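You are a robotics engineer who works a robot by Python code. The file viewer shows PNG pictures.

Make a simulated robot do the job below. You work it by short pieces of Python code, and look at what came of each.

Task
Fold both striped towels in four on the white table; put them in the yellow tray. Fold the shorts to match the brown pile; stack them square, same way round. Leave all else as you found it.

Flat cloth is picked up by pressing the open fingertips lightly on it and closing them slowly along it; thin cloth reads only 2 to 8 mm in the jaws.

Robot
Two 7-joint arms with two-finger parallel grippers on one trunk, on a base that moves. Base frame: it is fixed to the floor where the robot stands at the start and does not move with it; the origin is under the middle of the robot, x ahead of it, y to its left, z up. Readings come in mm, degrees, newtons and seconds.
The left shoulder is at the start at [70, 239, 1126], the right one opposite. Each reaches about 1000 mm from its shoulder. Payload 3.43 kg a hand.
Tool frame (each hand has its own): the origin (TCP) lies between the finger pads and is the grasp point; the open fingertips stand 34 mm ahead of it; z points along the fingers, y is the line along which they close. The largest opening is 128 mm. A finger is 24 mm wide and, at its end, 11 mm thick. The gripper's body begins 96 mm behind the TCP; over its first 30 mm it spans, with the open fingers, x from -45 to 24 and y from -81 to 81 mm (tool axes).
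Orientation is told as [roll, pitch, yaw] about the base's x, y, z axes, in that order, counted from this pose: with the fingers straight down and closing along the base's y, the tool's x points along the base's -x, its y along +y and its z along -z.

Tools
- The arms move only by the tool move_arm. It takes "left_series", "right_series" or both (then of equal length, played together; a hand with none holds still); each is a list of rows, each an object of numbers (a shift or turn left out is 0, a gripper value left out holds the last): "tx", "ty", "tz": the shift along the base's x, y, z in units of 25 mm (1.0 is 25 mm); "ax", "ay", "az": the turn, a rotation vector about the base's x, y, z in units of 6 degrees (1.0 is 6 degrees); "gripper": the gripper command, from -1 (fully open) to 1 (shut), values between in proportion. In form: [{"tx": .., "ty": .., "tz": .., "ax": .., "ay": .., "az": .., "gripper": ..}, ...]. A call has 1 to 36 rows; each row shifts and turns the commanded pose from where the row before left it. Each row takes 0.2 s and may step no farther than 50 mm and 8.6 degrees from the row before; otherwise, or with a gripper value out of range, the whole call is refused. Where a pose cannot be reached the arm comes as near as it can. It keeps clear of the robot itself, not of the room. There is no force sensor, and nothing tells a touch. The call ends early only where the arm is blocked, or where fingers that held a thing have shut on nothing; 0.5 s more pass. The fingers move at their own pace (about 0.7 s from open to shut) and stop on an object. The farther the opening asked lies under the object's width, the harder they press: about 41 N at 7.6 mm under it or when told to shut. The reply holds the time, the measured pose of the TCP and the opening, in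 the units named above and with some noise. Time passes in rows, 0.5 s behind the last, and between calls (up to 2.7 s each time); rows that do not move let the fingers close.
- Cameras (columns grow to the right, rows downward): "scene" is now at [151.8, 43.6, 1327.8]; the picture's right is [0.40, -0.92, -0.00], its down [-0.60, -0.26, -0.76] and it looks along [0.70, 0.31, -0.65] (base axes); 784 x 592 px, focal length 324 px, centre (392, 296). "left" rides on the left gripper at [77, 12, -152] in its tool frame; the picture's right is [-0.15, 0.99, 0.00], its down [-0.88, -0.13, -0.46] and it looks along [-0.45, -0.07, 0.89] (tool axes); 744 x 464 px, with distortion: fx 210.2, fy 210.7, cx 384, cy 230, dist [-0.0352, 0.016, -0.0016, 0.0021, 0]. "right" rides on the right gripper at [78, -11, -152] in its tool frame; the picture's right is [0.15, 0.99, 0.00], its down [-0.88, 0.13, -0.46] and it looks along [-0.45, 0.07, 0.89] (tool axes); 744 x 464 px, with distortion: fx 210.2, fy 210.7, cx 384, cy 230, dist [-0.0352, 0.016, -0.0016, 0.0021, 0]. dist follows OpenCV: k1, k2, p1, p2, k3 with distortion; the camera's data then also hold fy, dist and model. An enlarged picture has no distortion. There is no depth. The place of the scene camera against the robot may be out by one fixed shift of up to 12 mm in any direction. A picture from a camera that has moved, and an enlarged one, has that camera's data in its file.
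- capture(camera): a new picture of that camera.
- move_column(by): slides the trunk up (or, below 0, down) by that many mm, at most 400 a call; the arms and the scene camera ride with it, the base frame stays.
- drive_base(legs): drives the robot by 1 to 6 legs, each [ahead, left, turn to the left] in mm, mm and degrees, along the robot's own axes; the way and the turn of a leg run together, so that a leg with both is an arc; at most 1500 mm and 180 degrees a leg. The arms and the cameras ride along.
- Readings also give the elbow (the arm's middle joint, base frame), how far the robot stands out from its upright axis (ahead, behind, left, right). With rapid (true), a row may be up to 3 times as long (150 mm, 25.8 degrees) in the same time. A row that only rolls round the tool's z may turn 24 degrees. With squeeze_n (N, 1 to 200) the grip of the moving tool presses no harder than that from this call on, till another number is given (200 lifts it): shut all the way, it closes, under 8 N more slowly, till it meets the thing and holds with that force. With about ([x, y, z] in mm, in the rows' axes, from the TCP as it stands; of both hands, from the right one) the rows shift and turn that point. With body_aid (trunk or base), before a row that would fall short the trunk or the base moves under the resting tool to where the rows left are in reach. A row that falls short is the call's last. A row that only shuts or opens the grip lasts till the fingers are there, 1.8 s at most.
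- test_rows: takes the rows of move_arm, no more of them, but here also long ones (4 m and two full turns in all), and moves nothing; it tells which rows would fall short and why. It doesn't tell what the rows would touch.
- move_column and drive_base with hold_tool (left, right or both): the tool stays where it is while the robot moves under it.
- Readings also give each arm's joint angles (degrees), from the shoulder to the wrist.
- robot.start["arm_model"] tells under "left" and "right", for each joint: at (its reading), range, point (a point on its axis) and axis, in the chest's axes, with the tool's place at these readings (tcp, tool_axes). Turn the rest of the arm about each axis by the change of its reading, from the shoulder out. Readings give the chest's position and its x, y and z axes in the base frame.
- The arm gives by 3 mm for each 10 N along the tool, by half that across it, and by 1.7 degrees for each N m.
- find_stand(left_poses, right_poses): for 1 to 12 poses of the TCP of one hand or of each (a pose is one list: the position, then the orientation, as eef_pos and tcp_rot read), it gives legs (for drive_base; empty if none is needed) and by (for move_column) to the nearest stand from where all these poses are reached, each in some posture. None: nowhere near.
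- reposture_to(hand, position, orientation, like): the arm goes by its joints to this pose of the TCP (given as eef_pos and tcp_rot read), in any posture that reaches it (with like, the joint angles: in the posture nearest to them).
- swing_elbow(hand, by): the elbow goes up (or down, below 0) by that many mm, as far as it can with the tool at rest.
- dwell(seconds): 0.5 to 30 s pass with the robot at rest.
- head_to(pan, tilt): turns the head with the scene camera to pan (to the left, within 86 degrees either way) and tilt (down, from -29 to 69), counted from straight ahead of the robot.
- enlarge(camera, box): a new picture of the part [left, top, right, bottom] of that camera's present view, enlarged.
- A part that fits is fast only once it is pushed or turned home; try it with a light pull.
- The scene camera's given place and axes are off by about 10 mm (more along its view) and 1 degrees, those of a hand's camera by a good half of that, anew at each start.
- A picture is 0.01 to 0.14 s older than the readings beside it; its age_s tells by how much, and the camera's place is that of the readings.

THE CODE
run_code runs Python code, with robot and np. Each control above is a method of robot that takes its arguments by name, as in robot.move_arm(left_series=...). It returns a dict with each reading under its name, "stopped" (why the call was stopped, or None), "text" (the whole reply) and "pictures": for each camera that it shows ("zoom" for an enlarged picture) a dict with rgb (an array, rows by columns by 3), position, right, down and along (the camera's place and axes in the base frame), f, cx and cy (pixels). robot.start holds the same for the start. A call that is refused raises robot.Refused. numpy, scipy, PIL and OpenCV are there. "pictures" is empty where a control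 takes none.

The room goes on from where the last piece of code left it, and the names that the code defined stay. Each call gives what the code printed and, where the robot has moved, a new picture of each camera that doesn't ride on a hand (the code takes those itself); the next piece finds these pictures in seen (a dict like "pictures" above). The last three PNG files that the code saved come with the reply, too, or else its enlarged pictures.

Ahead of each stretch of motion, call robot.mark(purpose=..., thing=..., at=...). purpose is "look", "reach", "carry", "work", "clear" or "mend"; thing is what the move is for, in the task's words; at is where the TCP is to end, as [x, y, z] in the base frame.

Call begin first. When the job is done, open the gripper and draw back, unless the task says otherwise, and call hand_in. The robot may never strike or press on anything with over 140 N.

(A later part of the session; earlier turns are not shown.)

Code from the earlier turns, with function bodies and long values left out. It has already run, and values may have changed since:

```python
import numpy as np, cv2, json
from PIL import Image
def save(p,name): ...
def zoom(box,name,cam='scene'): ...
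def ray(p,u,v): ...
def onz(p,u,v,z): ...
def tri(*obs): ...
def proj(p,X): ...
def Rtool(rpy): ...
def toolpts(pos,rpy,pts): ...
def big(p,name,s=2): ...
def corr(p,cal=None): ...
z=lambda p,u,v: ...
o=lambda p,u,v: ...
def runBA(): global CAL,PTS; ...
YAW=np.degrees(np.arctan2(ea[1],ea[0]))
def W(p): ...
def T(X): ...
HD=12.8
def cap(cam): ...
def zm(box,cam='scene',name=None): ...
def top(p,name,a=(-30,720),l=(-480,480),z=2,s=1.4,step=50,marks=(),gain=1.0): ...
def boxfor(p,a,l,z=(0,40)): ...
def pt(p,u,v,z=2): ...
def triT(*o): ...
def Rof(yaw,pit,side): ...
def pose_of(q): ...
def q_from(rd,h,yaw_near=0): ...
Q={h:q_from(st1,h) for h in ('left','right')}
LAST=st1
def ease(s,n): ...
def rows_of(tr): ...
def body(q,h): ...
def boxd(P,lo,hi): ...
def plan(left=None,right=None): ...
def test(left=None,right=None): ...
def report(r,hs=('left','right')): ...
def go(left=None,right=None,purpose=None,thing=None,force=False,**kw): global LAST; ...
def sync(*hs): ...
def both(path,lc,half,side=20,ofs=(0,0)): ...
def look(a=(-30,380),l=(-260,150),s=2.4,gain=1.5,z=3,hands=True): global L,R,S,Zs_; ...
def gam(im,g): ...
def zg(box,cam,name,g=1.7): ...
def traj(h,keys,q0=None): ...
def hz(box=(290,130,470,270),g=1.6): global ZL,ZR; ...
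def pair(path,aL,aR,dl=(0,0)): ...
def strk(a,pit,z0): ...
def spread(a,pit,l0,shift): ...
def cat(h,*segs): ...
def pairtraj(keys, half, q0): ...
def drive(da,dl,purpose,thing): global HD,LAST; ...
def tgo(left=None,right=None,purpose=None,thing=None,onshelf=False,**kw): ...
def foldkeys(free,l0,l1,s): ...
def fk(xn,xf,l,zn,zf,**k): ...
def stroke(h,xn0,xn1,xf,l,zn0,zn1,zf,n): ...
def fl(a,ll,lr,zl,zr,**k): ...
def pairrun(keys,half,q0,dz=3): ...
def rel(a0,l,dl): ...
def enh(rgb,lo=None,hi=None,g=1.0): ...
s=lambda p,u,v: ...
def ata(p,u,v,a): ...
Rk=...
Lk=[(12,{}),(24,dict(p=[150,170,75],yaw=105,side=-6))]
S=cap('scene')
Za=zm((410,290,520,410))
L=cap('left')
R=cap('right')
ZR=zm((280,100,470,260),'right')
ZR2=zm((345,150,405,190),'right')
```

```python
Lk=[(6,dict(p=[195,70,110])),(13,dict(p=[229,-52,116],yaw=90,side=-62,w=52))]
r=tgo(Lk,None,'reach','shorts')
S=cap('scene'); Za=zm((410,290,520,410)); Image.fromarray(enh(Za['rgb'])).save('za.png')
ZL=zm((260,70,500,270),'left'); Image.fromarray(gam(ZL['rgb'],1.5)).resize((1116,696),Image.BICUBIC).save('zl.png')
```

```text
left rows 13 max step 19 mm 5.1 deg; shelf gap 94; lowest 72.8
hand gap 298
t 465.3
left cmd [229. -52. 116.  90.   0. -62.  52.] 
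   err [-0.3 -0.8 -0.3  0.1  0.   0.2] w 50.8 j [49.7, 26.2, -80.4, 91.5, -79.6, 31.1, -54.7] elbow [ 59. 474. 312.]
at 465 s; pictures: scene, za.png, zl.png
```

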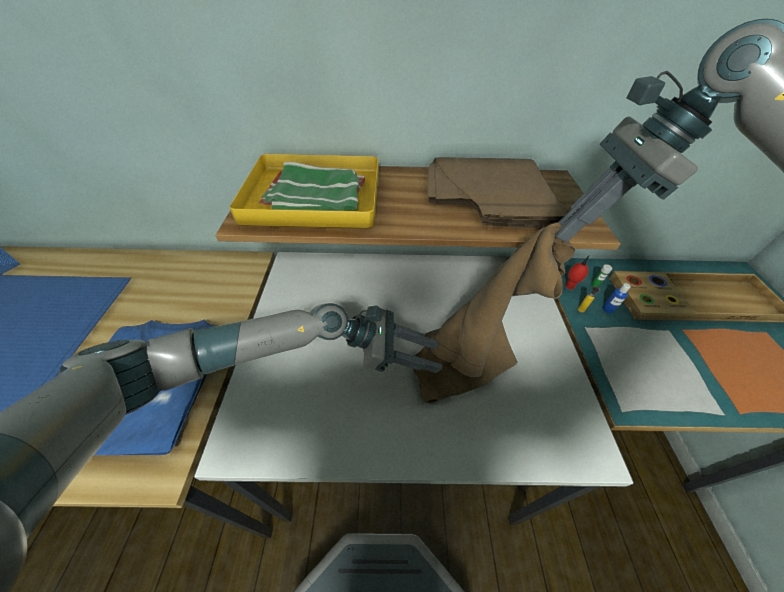

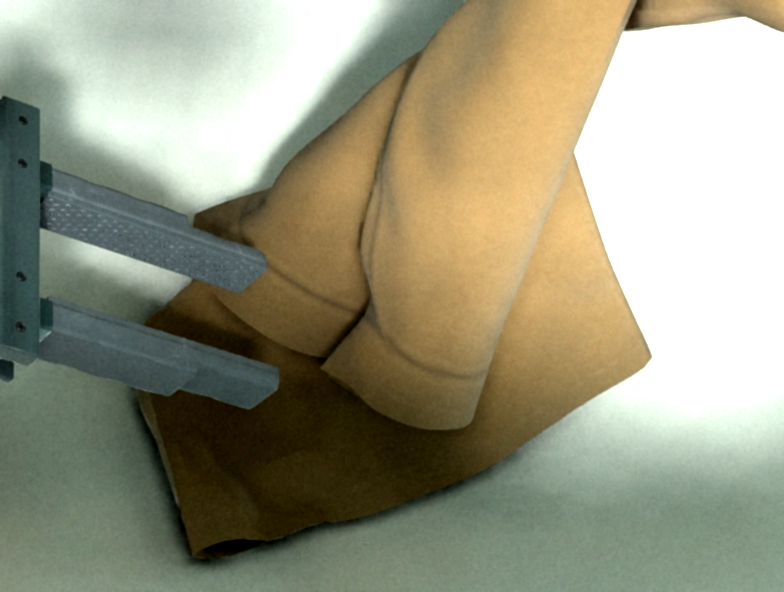

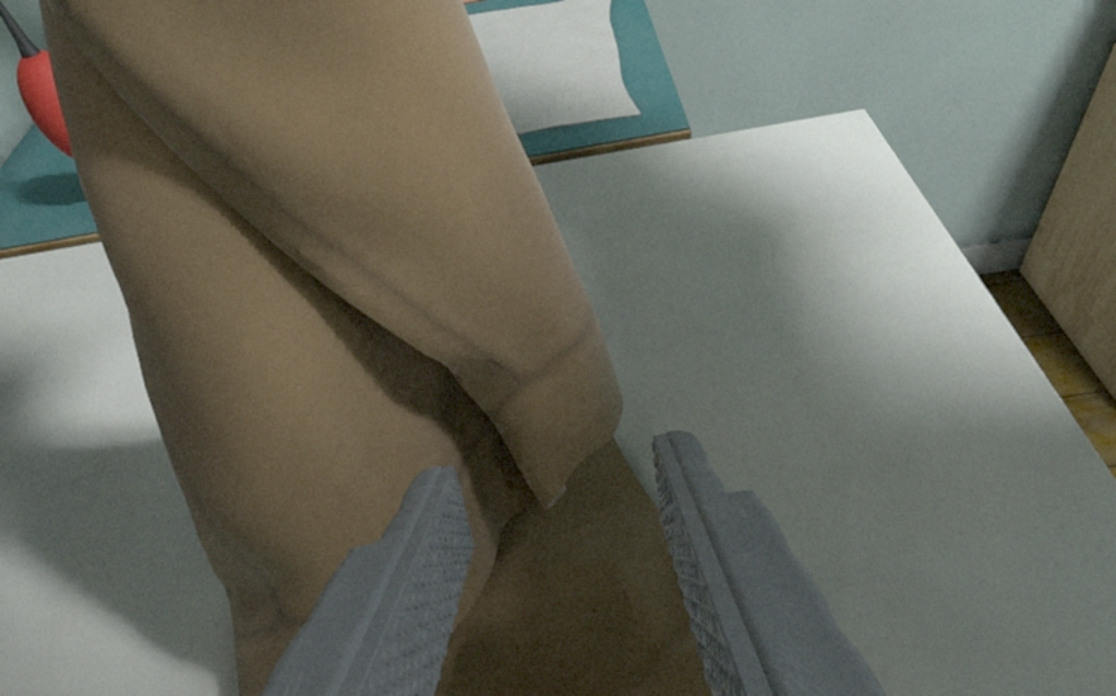

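```python
print('tip',triT((Za,322,367),s(ZL,547,508)))
print('band/seam',triT((Za,371,312),s(ZL,497,412)))
print('band near',triT((Za,445,428),s(ZL,618,428)), triT((Za,482,377),s(ZL,592,322)))
print('behind',triT((Za,322,357),s(ZL,500,535)), triT((Za,243,228),s(ZL,272,600)))
```

```text
tip (array([240.5, -91.3,  60.1]), [1.0, 1.0])
band/seam (array([ 252.4, -111.7,   91.4]), [1.7, 1.7])
band near (array([ 213.3, -149.4,   41.6]), [6.0, 6.0]) (array([ 217.2, -159.4,   87.8]), [4.0, 4.0])
behind (array([261.3, -98.1,  37.2]), [0.8, 0.8]) (array([328.6, -59.7,  65.2]), [6.4, 6.4])
at 465 s; pictures: none, as the robot has not moved
```

```python
Lk=cat('left',[(3,dict(p=[237,-90,88])),(7,dict(p=[236,-129,64]))],[(3,dict(w=14)),(4,dict(w=0)),(6,{})])
r=tgo(Lk,None,'reach','shorts')
S=cap('scene'); Za=zm((410,290,520,410)); Image.fromarray(enh(Za['rgb'])).save('za.png')
ZL=zm((280,110,480,270),'left'); Image.fromarray(gam(ZL['rgb'],1.5)).save('zl.png')
```

```text
left rows 13 max step 18 mm 0.0 deg; shelf gap 98; lowest 53.4
hand gap 264
t 473.8
left cmd [ 236. -129.   64.   90.    0.  -62.    0.] 
   err [-0.5  0.2  0.   0.1  0.1  0.4] w 3.8 j [46.7, 14.6, -80.4, 77.7, -79.4, 30.3, -60.5] elbow [ 63. 391. 280.]
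at 474 s; pictures: scene, za.png, zl.png
```

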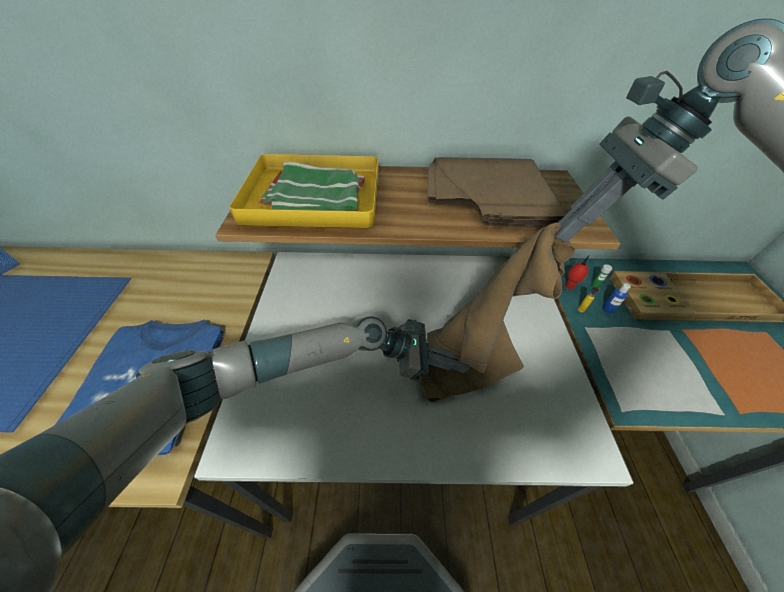

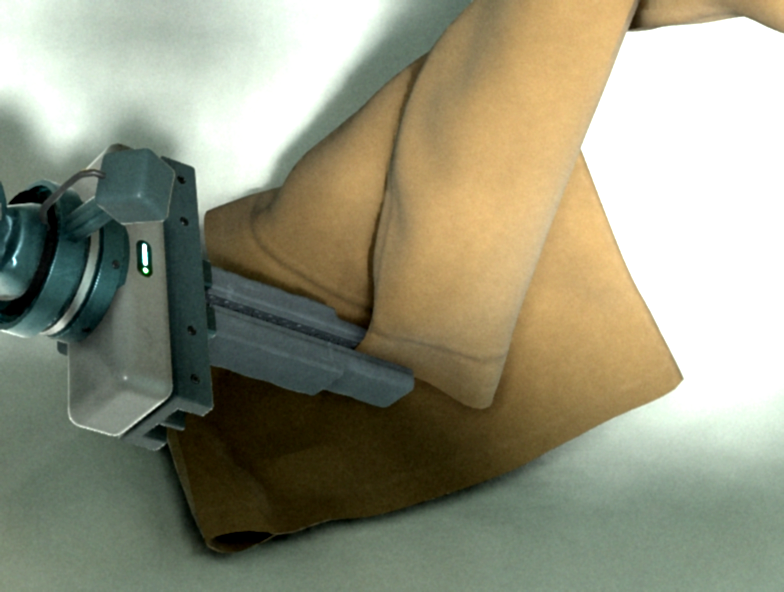

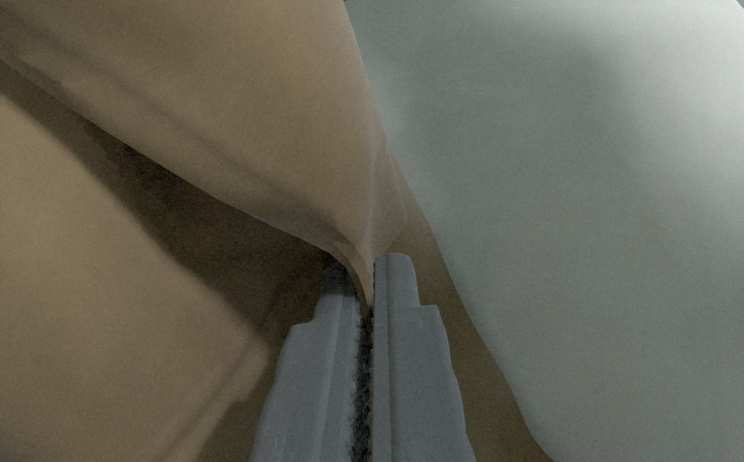

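```python
Lk=traj('left',[(7,dict(p=[220,-70,175])),(14,dict(p=[205,20,370])),(22,dict(p=[195,75,560],yaw=-35,side=-32))])
Rk=traj('right',[(8,dict(p=[135,-255,255],w=0)),(11,dict(p=[120,-285,235],w=50)),(22,dict(p=[150,-300,280],side=35,w=56))])
r=tgo(Lk,Rk,'work','shorts',main='left')
S=cap('scene'); Z=zg((280,130,560,450),'scene','z0.png',1.4); L=cap('left'); R=cap('right'); Image.fromarray(gam(np.vstack([L['rgb'],R['rgb']]),1.3)).save('h.png')
```

```text
left rows 22 max step 34 mm 6.3 deg; shelf gap 72; lowest 53.4
right rows 22 max step 41 mm 0.5 deg; shelf gap 132; lowest 229.0
hand gap 191
t 479.3
left cmd [195.  75. 560. -35.   0. -32.   0.] 
   err [-0.3 -0.   0.3 -0.2 -0.3 -0. ] w 3.8 j [103.7, 33.3, -71.3, 109.0, -64.6, 78.6, -133.6] elbow [113. 524. 664.]
right cmd [ 150. -300.  280.  -90.    0.   35.   56.] 
   err [-1.8 -0.6  0.6 -0.1  0.1 -0. ] w 55.6 j [54.3, 82.2, -59.9, 111.7, -64.2, 71.0, -67.8] elbow [-167. -586.  528.]
at 480 s; pictures: scene, z0.png, h.png
```

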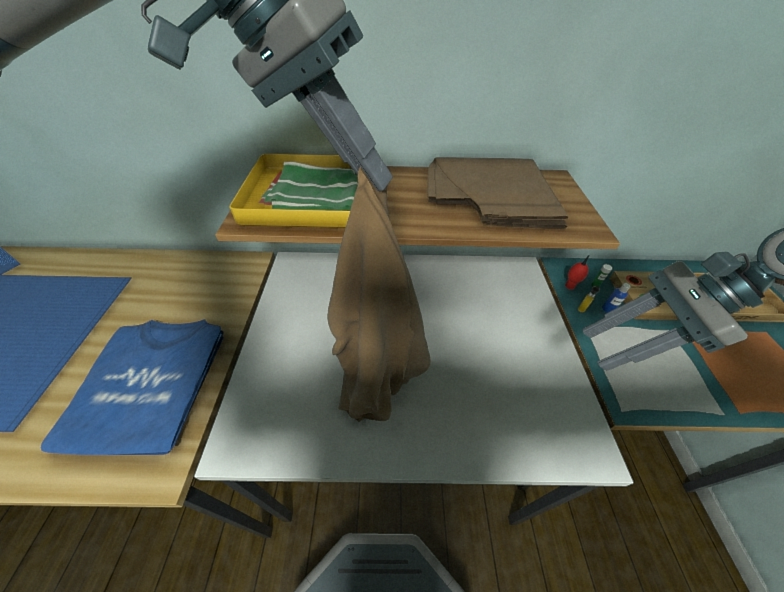

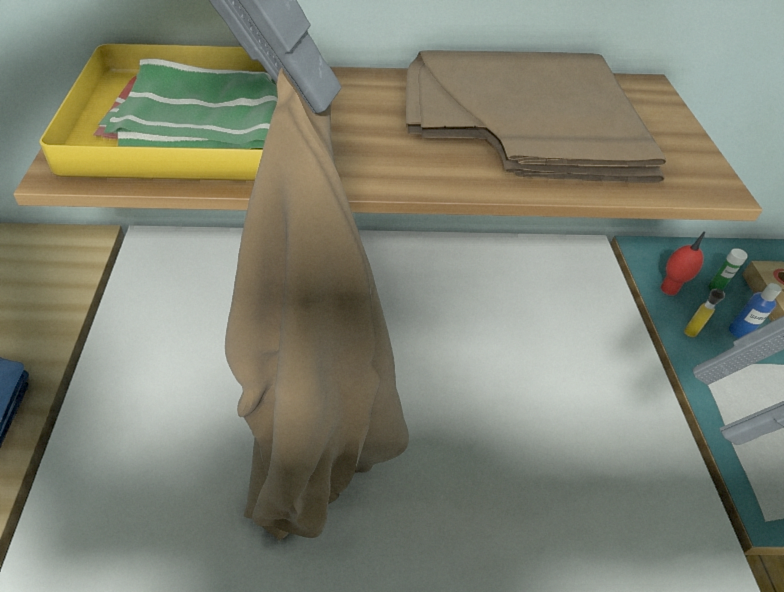

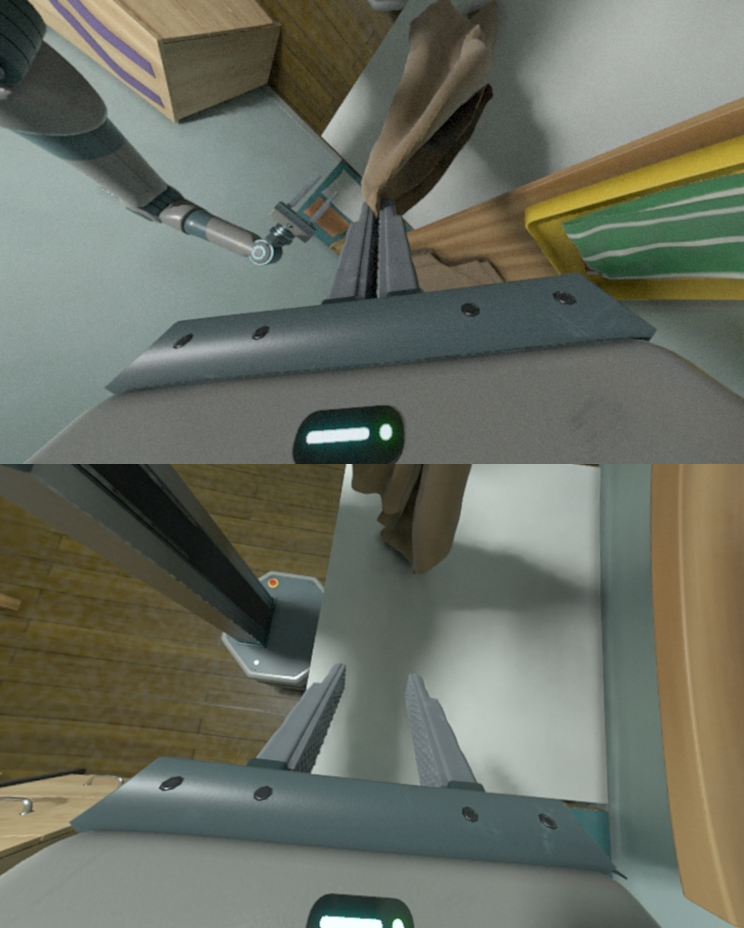

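```python
Lk=[(10,dict(p=[185,75,575],yaw=-62,side=-32))]
Rk=[(10,dict(p=[225,-150,255],side=70,w=56))]
r=tgo(Lk,Rk,'reach','shorts')
S=cap('scene'); Z=zg((280,130,560,450),'scene','z0.png',1.4); R=cap('right'); ZR=zm((230,0,530,280),'right'); Image.fromarray(gam(ZR['rgb'],1.5)).resize((1116,696),Image.BICUBIC).save('zr.png')
```

```text
left rows 10 max step 2 mm 3.2 deg; shelf gap 292; lowest 551.6
right rows 10 max step 20 mm 4.2 deg; shelf gap 78; lowest 243.7
hand gap 375
t 485.1
left cmd [185.  75. 575. -62.   0. -32.   0.] 
   err [-1.  -0.3  0.2 -0.1 -0.3  0. ] w 3.8 j [102.6, 32.3, -66.8, 109.6, -65.0, 81.8, -157.7] elbow [117. 518. 660.]
right cmd [ 225. -150.  255.  -90.    0.   70.   56.] 
   err [-1.3 -0.3  0.  -0.1  0.2  0.3] w 55.6 j [43.1, 63.2, -58.8, 95.6, -37.9, 59.6, -90.2] elbow [ -86. -535.  418.]
at 485 s; pictures: scene, z0.png, zr.png
```

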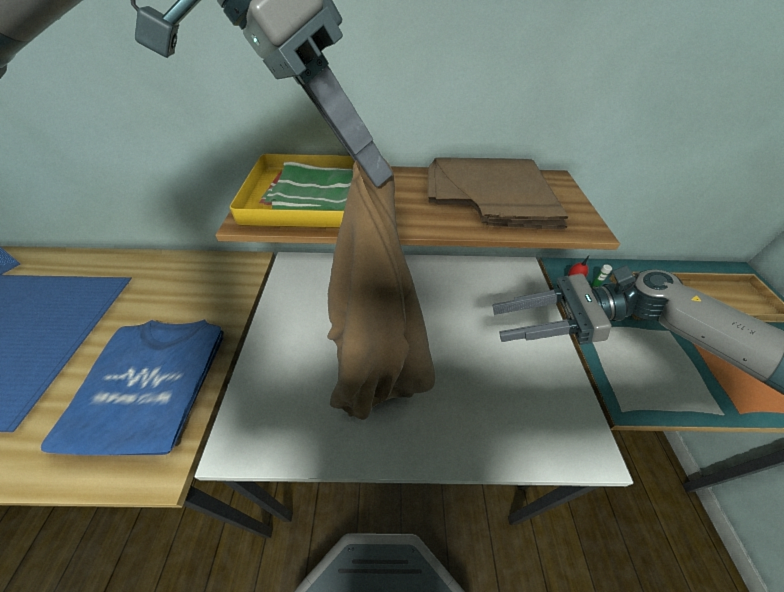

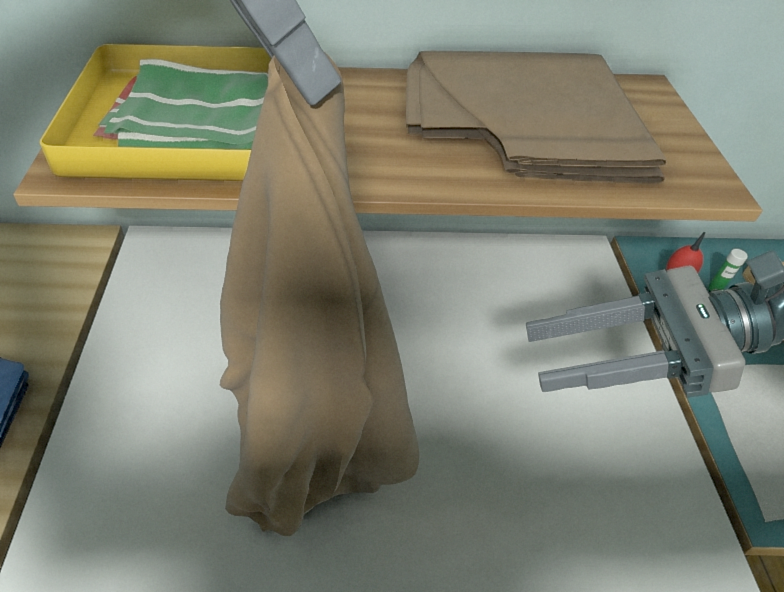

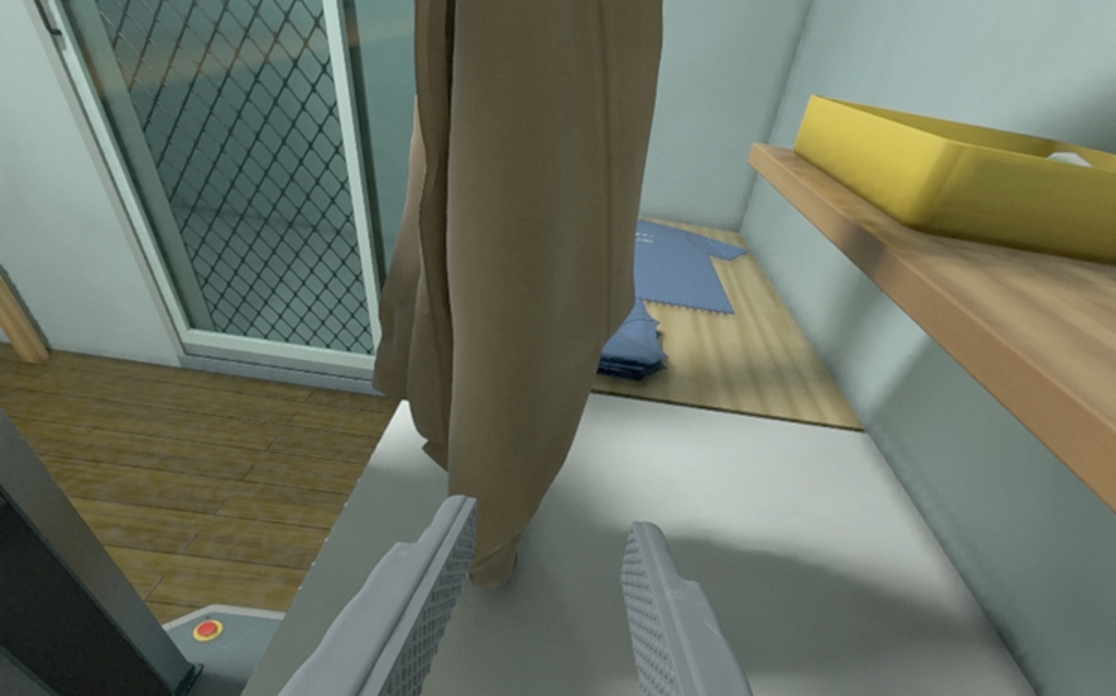

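```python
Lk=traj('left',[(6,dict(p=[185,75,625])),(28,dict(p=[190,75,628],yaw=152,side=-24))])
Rk=[(20,{}),(28,dict(p=[190,-150,285],side=78))]
r=tgo(Lk,None,'work','shorts',main='left')
S=cap('scene'); Z=zg((290,100,560,420),'scene','z0.png',1.4); R=cap('right'); ZR=zm((230,0,530,280),'right'); Image.fromarray(gam(ZR['rgb'],1.5)).resize((1116,696),Image.BICUBIC).save('zr.png')
```

```text
left rows 28 max step 11 mm 8.1 deg; shelf gap 312; lowest 566.6
hand gap 376
t 492.0
left cmd [190.  75. 628. 152.   0. -24.   0.] 
   err [-0.9  0.3 -0.2  0.1  0.1  0.3] w 3.8 j [139.0, 27.0, -109.1, 99.8, -36.7, 68.0, 35.0] elbow [ 18. 481. 858.]
at 492 s; pictures: scene, z0.png, zr.png
```

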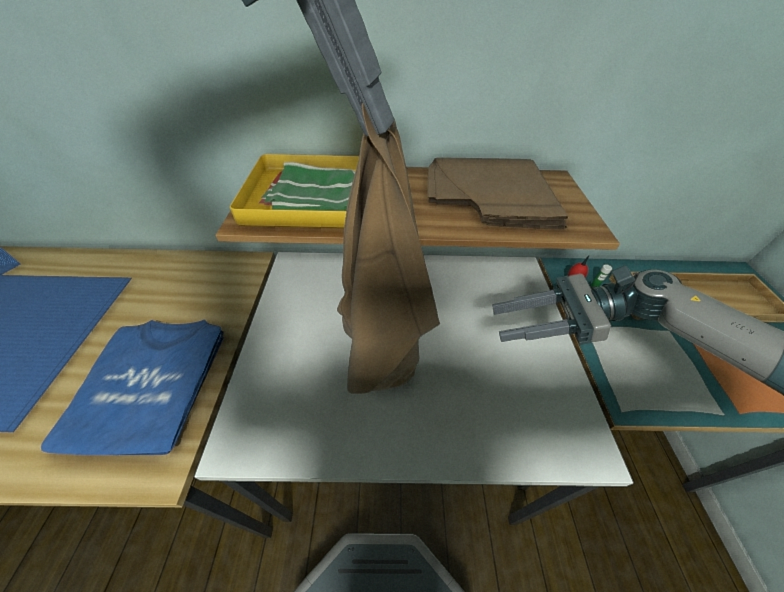

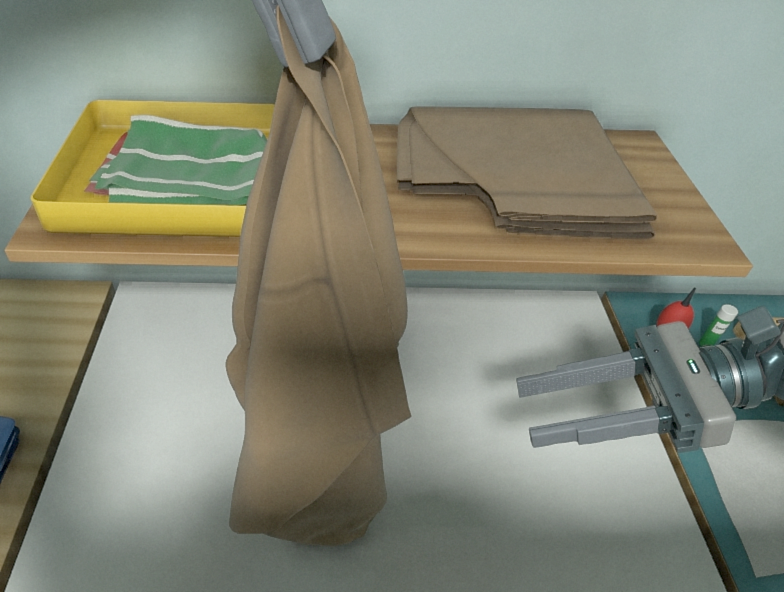

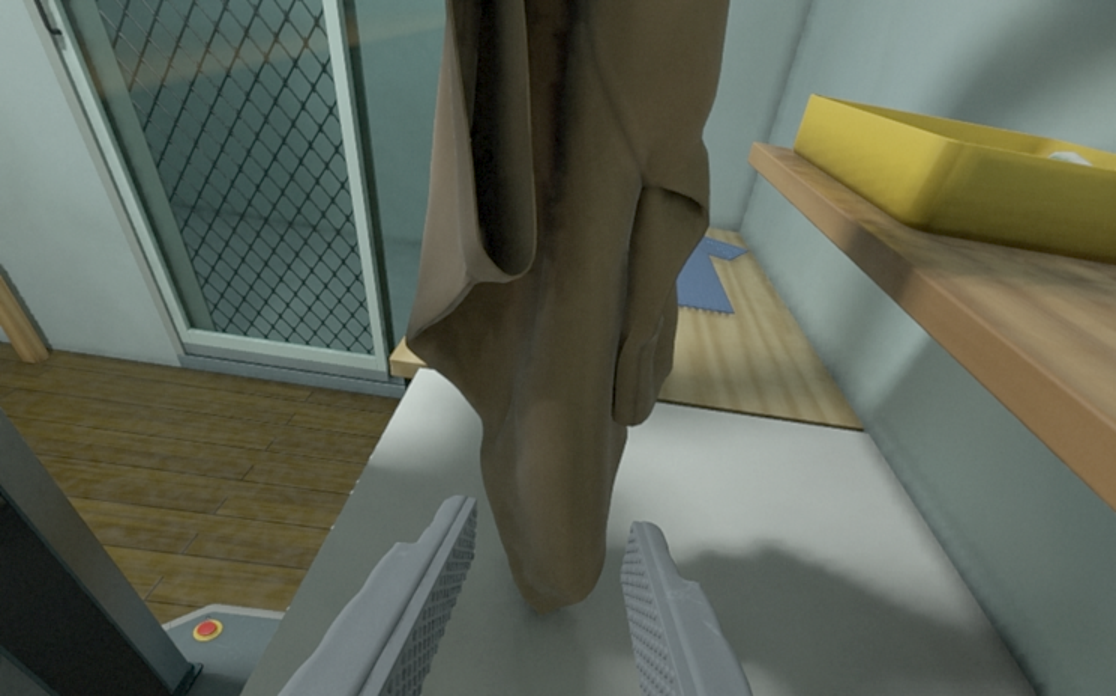

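```python
Za=zm((385,270,475,360)); Image.fromarray(enh(Za['rgb'])).save('za.png')
Zb=zm((315,50,415,150),'right'); Image.fromarray(gam(Zb['rgb'],1.7)).save('zb.png')
print(Za['rgb'].shape,Zb['rgb'].shape)
print(triT((Z,410,415),s(ZR,512,279)), triT((Z,410,415),s(ZR,470,283)), triT((Z,379,433),s(ZR,410,340)))
```

```text
(592, 784, 3) (462, 744, 3)
(array([187.6, -19.2, 297.4]), [2.6, 2.6]) (array([175.2, -21. , 299.2]), [6.7, 6.7]) (array([153.9,  -1.6, 270.7]), [25.3, 25.3])
at 495 s; pictures: za.png, zb.png
```

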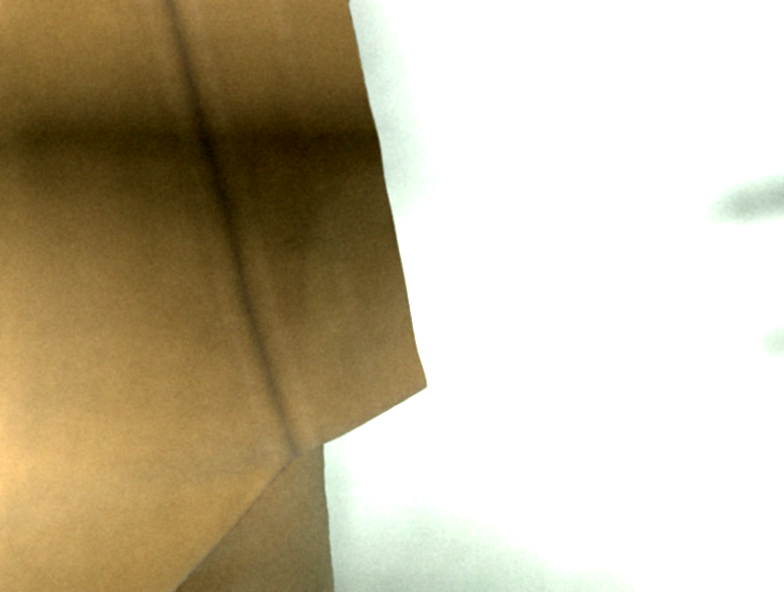

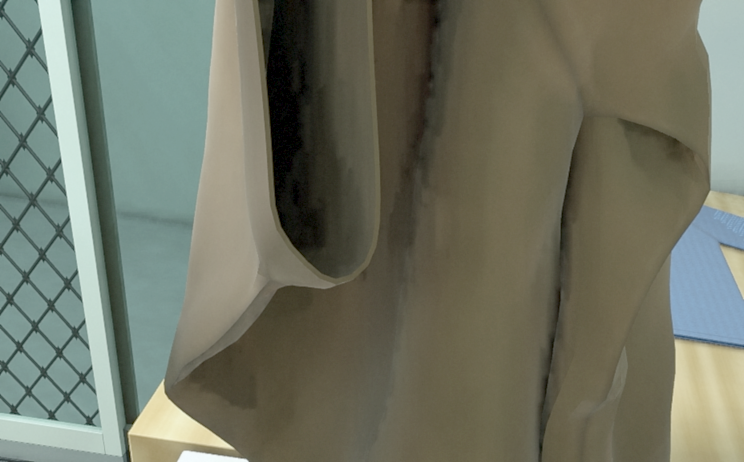

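```python
for u in (300,320,340): print('tip',triT((Za,427,385),(Zb,u,{300:258,320:277,340:283}[u])))
print('root',triT((Za,296,455),(Zb,262,275)))
tip=triT((Za,427,385),(Zb,320,277))[0]
def atl(p,u,v,l):
    A=pt(p,u,v,0);B=pt(p,u,v,300); t=(l-A[1])/(B[1]-A[1]); return (A+t*(B-A)).round()
print('near edge',atl(Zb,275,200,-15),'far edge',atl(Zb,378,200,-10),'bottom',atl(Zb,338,283,-19))
```

```text
tip (array([173.5, -18.6, 302.9]), [2.0, 2.0])
tip (array([177.9, -19.2, 298.7]), [3.1, 3.1])
tip (array([181.6, -19.2, 296.8]), [5.1, 5.1])
root (array([158.4,  15.4, 287.6]), [0.0, 0.0])
near edge [168. -15. 315.] far edge [194. -10. 318.] bottom [185. -19. 300.]
at 495 s; pictures: none, as the robot has not moved
```

```python
Rk=cat('right',[(6,dict(p=[194,-62,322],yaw=-75,pit=-18,side=68,w=62)),(11,dict(p=[173,11,297]))],[(4,dict(w=14)),(5,dict(w=0)),(7,{})])
r=tgo(None,Rk,'reach','shorts')
S=cap('scene'); Za=zm((370,250,490,370)); Image.fromarray(enh(Za['rgb'])).save('za.png')
ZR=zm((280,110,480,270),'right'); Image.fromarray(gam(ZR['rgb'],1.6)).save('zr.png')
```

```text
right rows 18 max step 24 mm 3.4 deg; shelf gap 62; lowest 243.7
hand gap 244
t 502.5
right cmd [173.  11. 297. -75. -18.  68.   0.] 
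   err [-1.1 -0.   0.9 -0.1 -0.1  0.2] w 3.1 j [52.4, 50.3, -64.9, 106.4, -47.9, 57.0, -75.2] elbow [  -4. -476.  396.]
at 503 s; pictures: scene, za.png, zr.png
```

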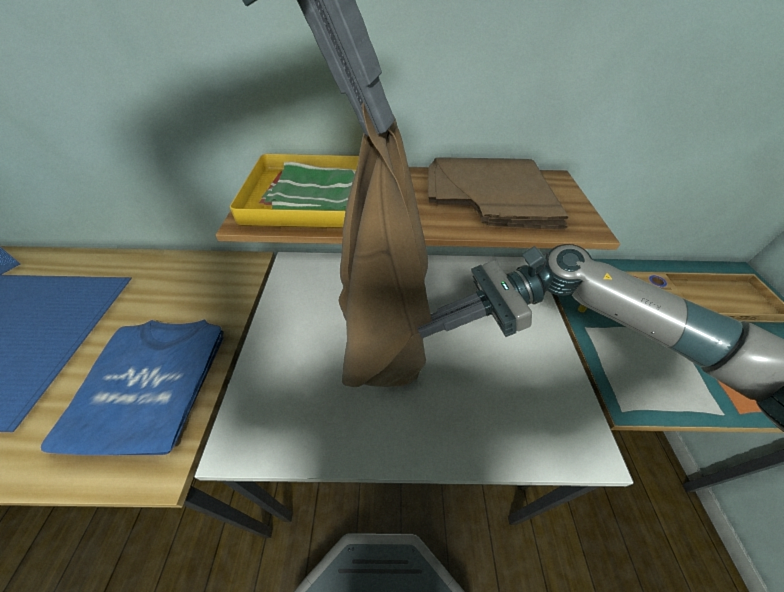

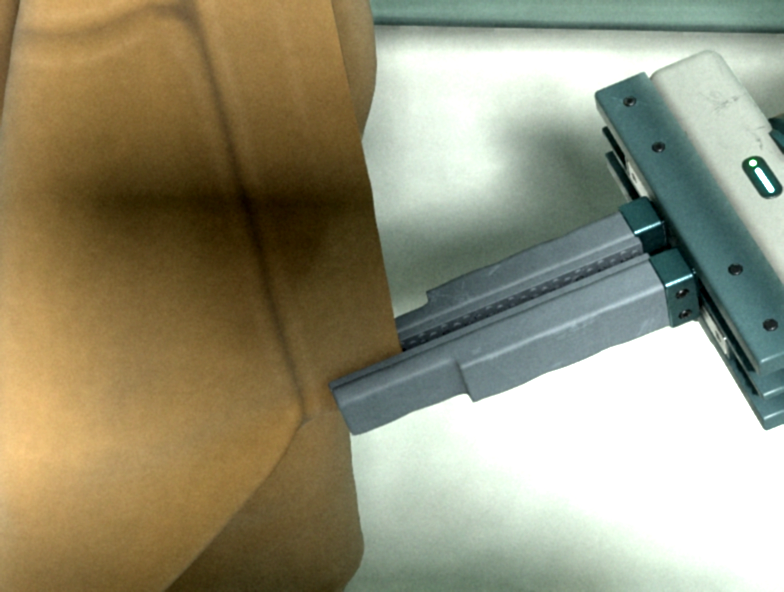

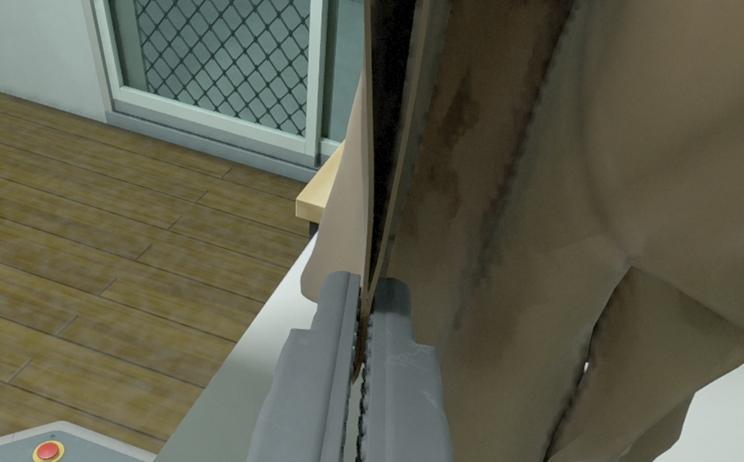

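```python
n=18; e=ease(np.arange(n+1)/n,n)
qL,qR=Q['left'].copy(),Q['right'].copy()
m0=(qL[:3]+qR[:3])/2; d0=qL[:3]-qR[:3]; ph0=np.arctan2(d0[2],d0[1]); D0=np.hypot(d0[1],d0[2])
m1=np.array([250,20,535.]); Lk=np.zeros((n+1,7)); Rk=Lk.copy()
for i,x in enumerate(e):
    ph=ph0*(1-x); D=D0+(326-D0)*min(1,x*3); d=np.array([d0[0]*(1-x),D*np.cos(ph),D*np.sin(ph)]); m=m0+(m1-m0)*x
    Lk[i]=[*(m+d/2),*(qL[3:6]+(np.array([235,0,-58])-qL[3:6])*x),0]; Rk[i]=[*(m-d/2),*(qR[3:6]+(np.array([-90,0,16])-qR[3:6])*x),0]
r=tgo(Lk,Rk,'work','shorts')
S=cap('scene'); Z=zg((260,130,620,420),'scene','z0.png',1.4); L=cap('left'); R=cap('right'); Image.fromarray(gam(np.vstack([L['rgb'],R['rgb']]),1.3)).save('h.png')
```

```text
left rows 18 max step 13 mm 5.5 deg; shelf gap 234; lowest 521.3
right rows 18 max step 19 mm 3.4 deg; shelf gap 80; lowest 285.7
hand gap 244
t 507.9
left cmd [250. 183. 535. 235.   0. -58.   0.] 
   err [-1.5  1.1  0.5 -0.3 -0.3 -0.1] w 3.5 j [127.9, 51.4, -125.4, 106.5, -14.3, 46.3, 73.0] elbow [-11. 632. 728.]
right cmd [ 250. -143.  535.  -90.    0.   16.    0.] 
   err [-1.3  1.1  0.6 -0.2  0.2 -0. ] w 3.1 j [103.4, 47.0, -72.1, 100.5, -66.7, 100.9, -28.8] elbow [  57. -457.  648.]
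at 508 s; pictures: scene, z0.png, h.png
```

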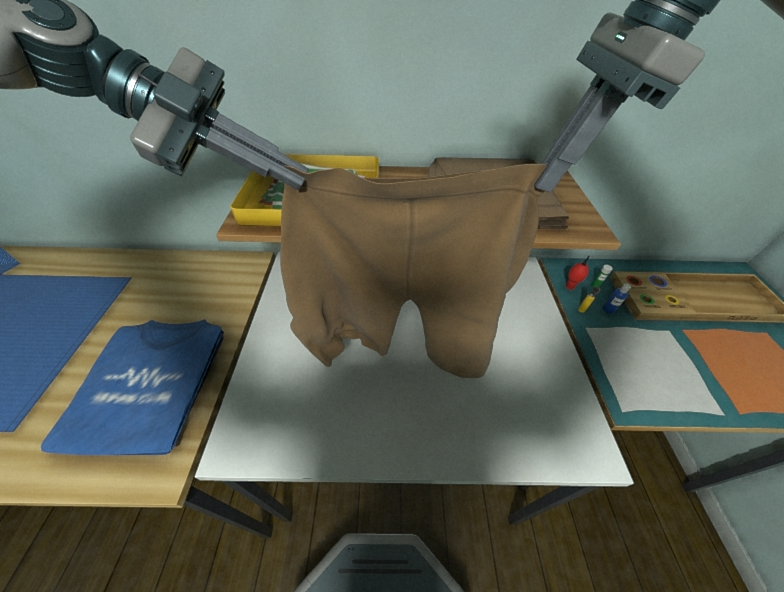

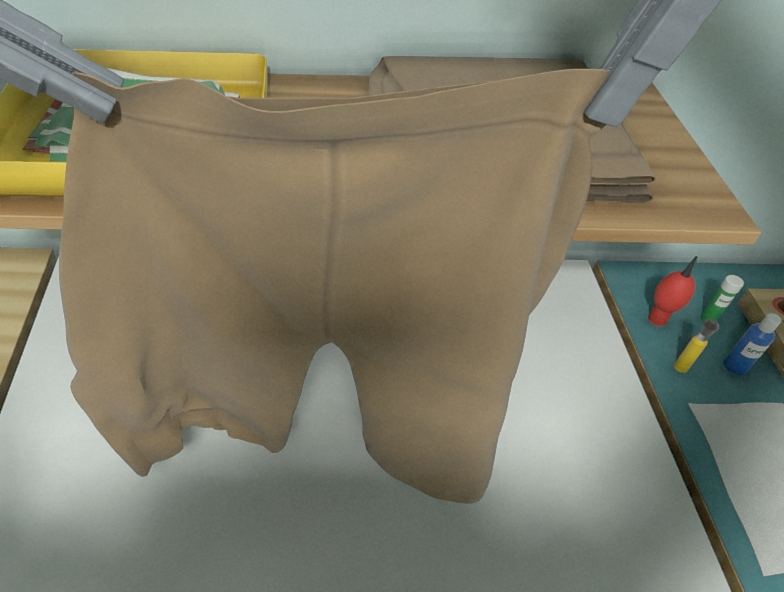

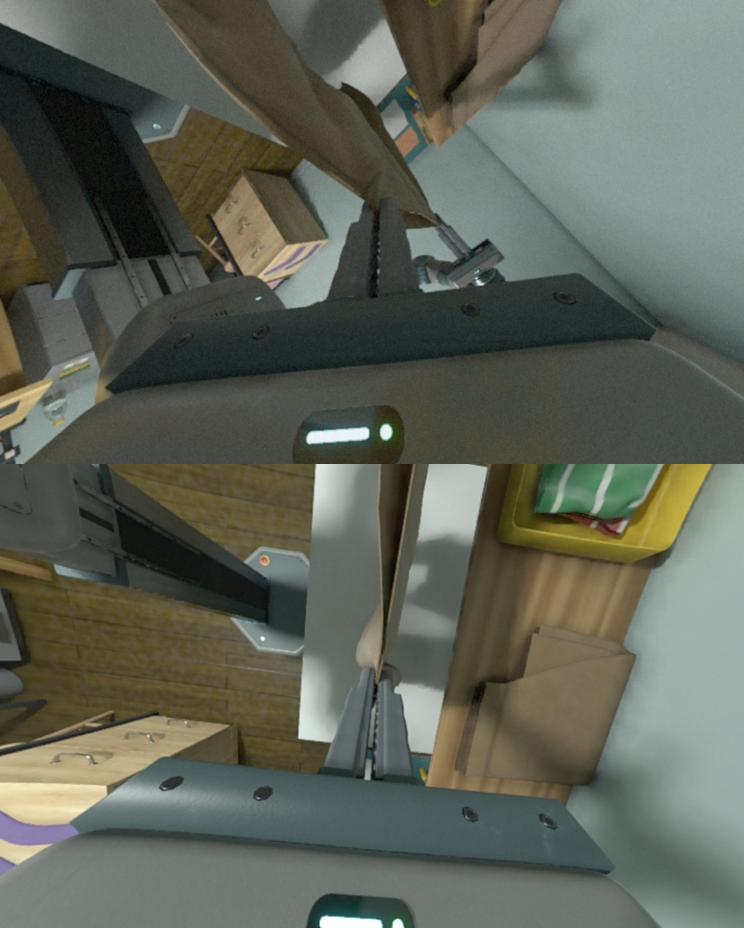

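```python
Za=zm((275,275,415,385)); Image.fromarray(enh(Za['rgb'])).save('za.png')
Zb=zm((410,230,560,390)); Image.fromarray(enh(Zb['rgb'])).save('zb.png')
Zc=zm((120,0,460,240),'left'); Image.fromarray(gam(Zc['rgb'],1.7)).save('zc.png')
print(LAST['text'])
```

```text
t: 507.9
left_eef_pos: [674.0, 513.3, 1313.9]
left_tcp_rot: [42.7, -44.1, -130.7]
left_width: 3.5
left_joint angles: [127.9, 51.4, -125.4, 106.5, -14.3, 46.3, 73.0]
left_elbow: [330.0, 866.0, 1488.0]
right_eef_pos: [753.0, 157.7, 1328.8]
right_tcp_rot: [0.2, 16.0, -77.6]
right_width: 3.1
right_joint angles: [103.4, 47.0, -72.1, 100.5, -66.7, 100.9, -28.8]
right_elbow: [632.0, -182.0, 1408.0]
left joints allow a turn about the tool's z of: [280.0, -120.0]
right joints allow a turn about the tool's z of: [210.0, -140.0]
trunk travel left (down, up): [-806.0, 134.0]
robot x, y, heading: [150.1, 255.2, 12.7]
stands out: [640.0, 300.0, 640.0, 610.0]
chest position: [156.3, 255.5, 1325.3]
chest axes: [[0.9757, 0.2192, -0.0041], [-0.2192, 0.9757, 0.0], [0.004, 0.0009, 1.0]]
head pan, tilt: [-0.1, 47.9]
at 512 s; pictures: za.png, zb.png, zc.png
```

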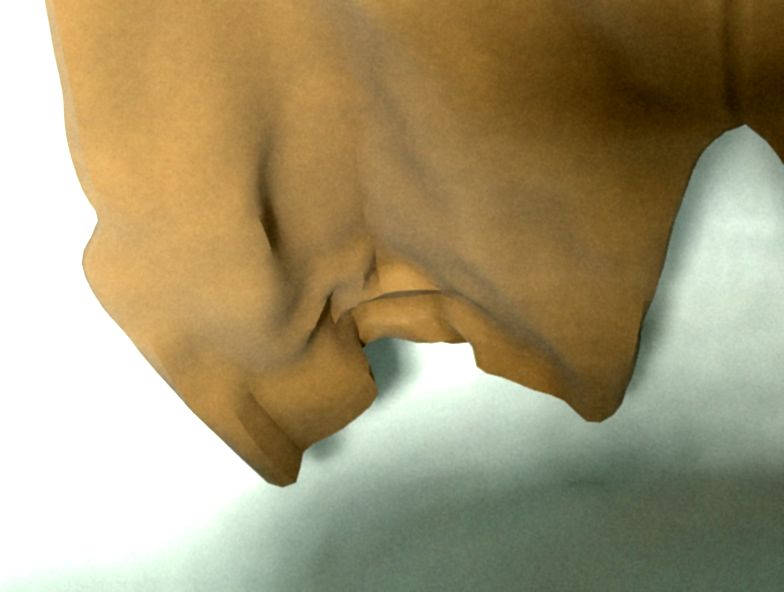

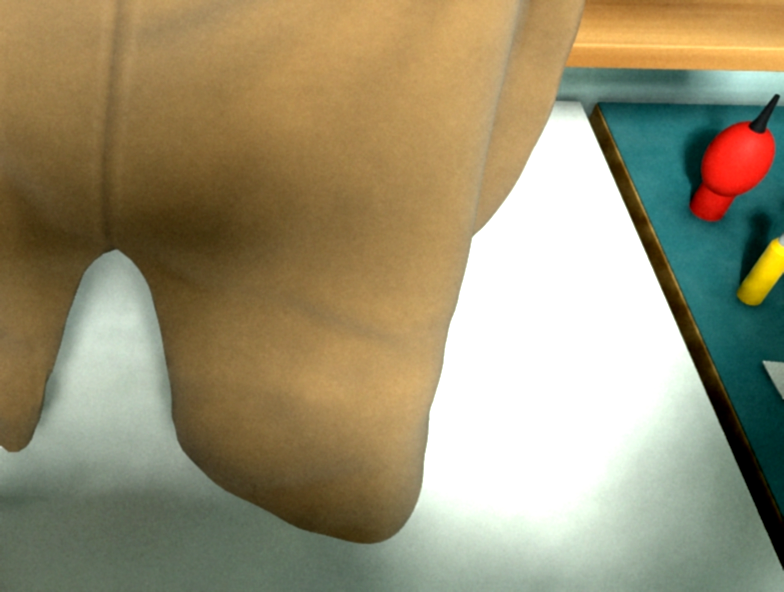

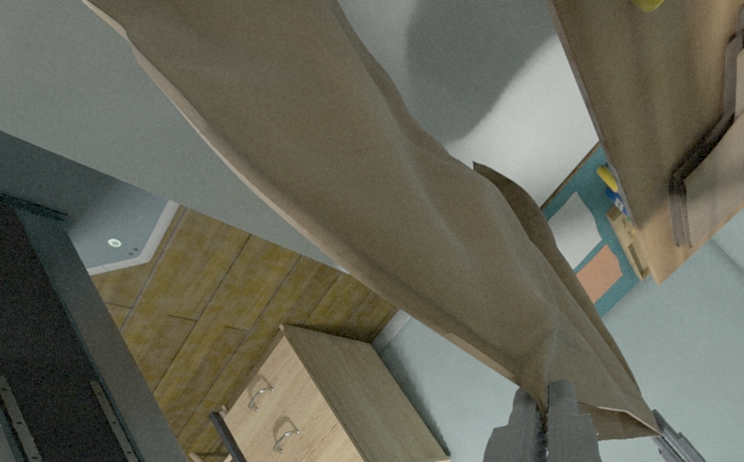

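```python
print([ata(Zb,370,540,a) for a in (190,220,250)],[ata(Za,285,485,a) for a in (190,220,250)],[ata(Za,745,125,a) for a in (250,)])
def drive2(da,dl,purpose,thing,hold=None):
    global LAST,HD
    hd=np.radians(LAST['robot x, y, heading'][2]-YAW)
    leg=[da*np.cos(hd)+dl*np.sin(hd),-da*np.sin(hd)+dl*np.cos(hd),0.0]
    robot.mark(purpose=purpose,thing=thing,at=[round(float(x),1) for x in np.array(LAST['right_eef_pos'])])
    r=robot.drive_base(legs=[[float(x) for x in leg]],hold_tool=hold); LAST=r; HD=r['robot x, y, heading'][2]; sync()
    print(r['stopped'],'base',T([*r['robot x, y, heading'][:2],0]).round(),HD,{h:Q[h].round(1) for h in Q},r['left_width'],r['right_width'],r['left_joint angles'],r['right_joint angles']); return r
r=drive2(-195,-55,'work','shorts','both')
```

```text
[array([ 190., -143.,  100.]), array([ 220., -160.,   44.]), array([ 250., -178.,  -12.])] [array([190., 200., 136.]), array([220., 211.,  84.]), array([250., 223.,  31.])] [array([250.,  23., 293.])]
None base [-509.   21. -760.] 12.7 {'left': array([251.1, 185.2, 534.6, 234.7,  -0.4, -58.2,   0. ]), 'right': array([ 251.4, -141.2,  534.9,  -90.2,    0.1,   15.9,    0. ])} 3.5 3.1 [111.0, 33.6, -118.7, 53.9, -8.5, 75.9, 60.5] [104.1, 21.3, -77.1, 50.2, -77.3, 103.2, -55.4]
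at 516 s; pictures: scene
```

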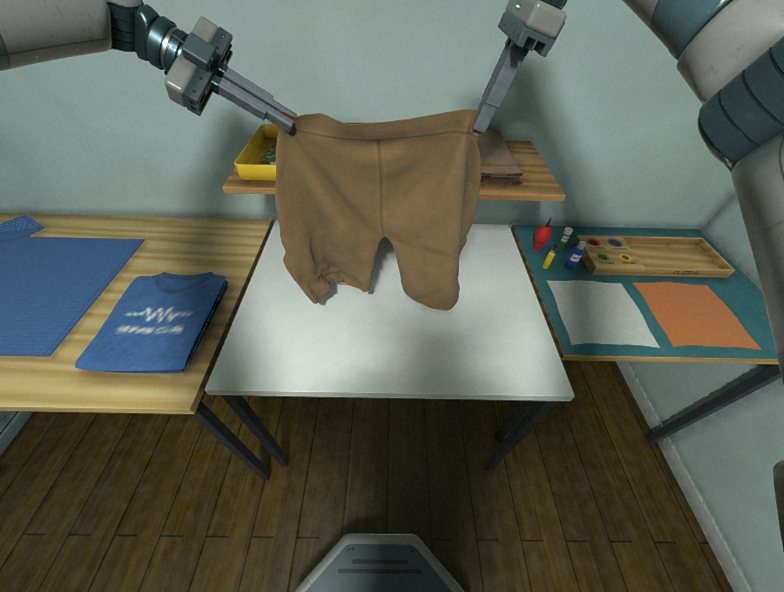

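```python
Za2=zm((275,225,395,315)); Image.fromarray(enh(Za2['rgb'])).save('za.png')
Zb2=zm((380,200,510,320)); Image.fromarray(enh(Zb2['rgb'])).save('zb.png')
```

```text
at 518 s; pictures: za.png, zb.png
```

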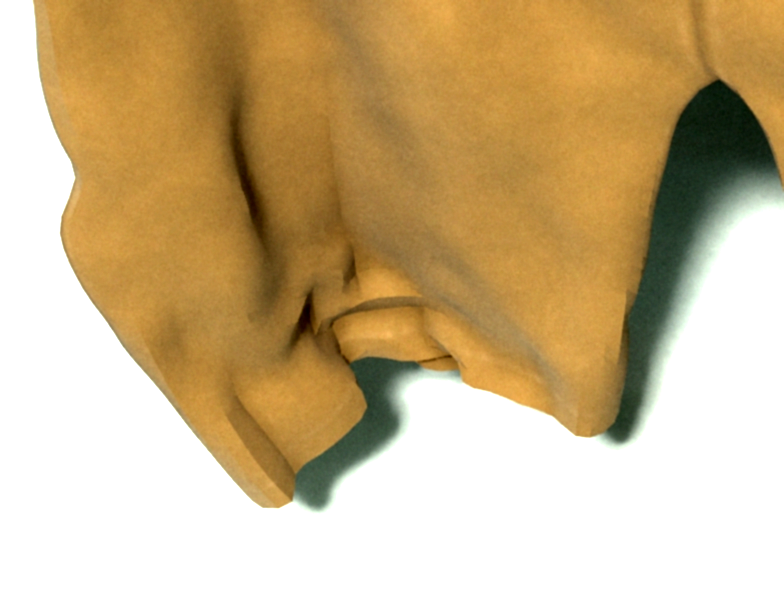

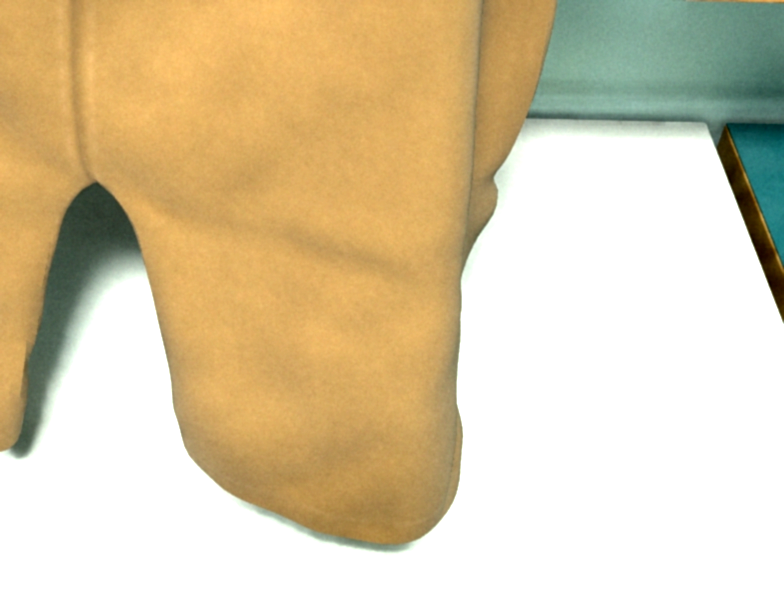

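```python
for nm,a_,b_ in [('L outer',(Za,285,485),(Za2,273,507)),('L bump',(Za,84,262),(Za2,62,230)),('L notch',(Za,98,218),(Za2,77,178)),('L inner',(Za,598,421),(Za2,588,435)),('L mid',(Za,366,345),(Za2,350,361)),('L hem pt',(Za,377,395),(Za2,366,405)),('crotch',(Za,745,125),(Za2,718,79)),('R low',(Zb,370,541),(Zb2,392,543))]:
    print(nm,triT(a_,b_))
```

```text
L outer (array([220.4, 209.6,  83.9]), [1.8, 1.8])
L bump (array([232.9, 268.9, 226.4]), [1.9, 1.9])
L notch (array([237. , 259.5, 248.5]), [2.1, 2.1])
L inner (array([233.9,  75.1, 118.3]), [0.0, 0.0])
L mid (array([264.2, 176.5, 127.8]), [0.4, 0.4])
L hem pt (array([239.9, 167.9, 126.7]), [1.6, 1.6])
crotch (array([256.5,  22.4, 285.4]), [0.4, 0.4])
R low (array([ 186.3, -139.8,  104.1]), [1.6, 1.6])
at 518 s; pictures: none, as the robot has not moved
```

```python
hs=163
P=[(6,338,55,478,0,0.35),(9,328,42,438,3,0.5),(13,268,18,385,9,0.7),(18,170,10,310,17,0.9),(23,70,10,225,25,1),(27,-5,10,145,32,1),(30,-42,10,100,36,1)]
Lk=[(t,dict(p=[a+3,l+hs,z],yaw=235-48*f,side=-58+4*f,pit=0)) for t,a,l,z,p,f in P]
Rk=[(t,dict(p=[a,l-hs,z],pit=p,side=16-6*f)) for t,a,l,z,p,f in P]
r=tgo(Lk,Rk,'work','shorts')
look(a=(-120,480),l=(-340,380),s=1.45,z=4)
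```

```text
left rows 30 max step 29 mm 3.0 deg; shelf gap 105; lowest 90.0
right rows 30 max step 30 mm 1.8 deg; shelf gap 112; lowest 91.6
hand gap 297
 left hand would fall short: row 3, 4, 5 (row 3: the arm is stretched; short by 17.0 mm and 2.0 degrees; another posture of the arm reaches the last pose; with body_aid the robot looks for a place from which the rows are in reach)
right hand would fall short: row 3, 4, 5, 28, 29 (row 3: the arm is stretched; short by 17.0 mm and 0.0 degrees; another posture of the arm reaches the last pose; with body_aid the robot looks for a place from which the rows are in reach)
Traceback (most recent call last):
  File "code164", line 5, in <module>
    r=tgo(Lk,Rk,'work','shorts')
  File "code80", line 8, in tgo
    if 'every row is in reach' not in t_ or not ok: print(buf.getvalue(),t_); raise Exception('not run')
                                                                              ^^^^^^^^^^^^^^^^^^^^^^^^^^
Exception: not run
at 518 s; pictures: scene
```

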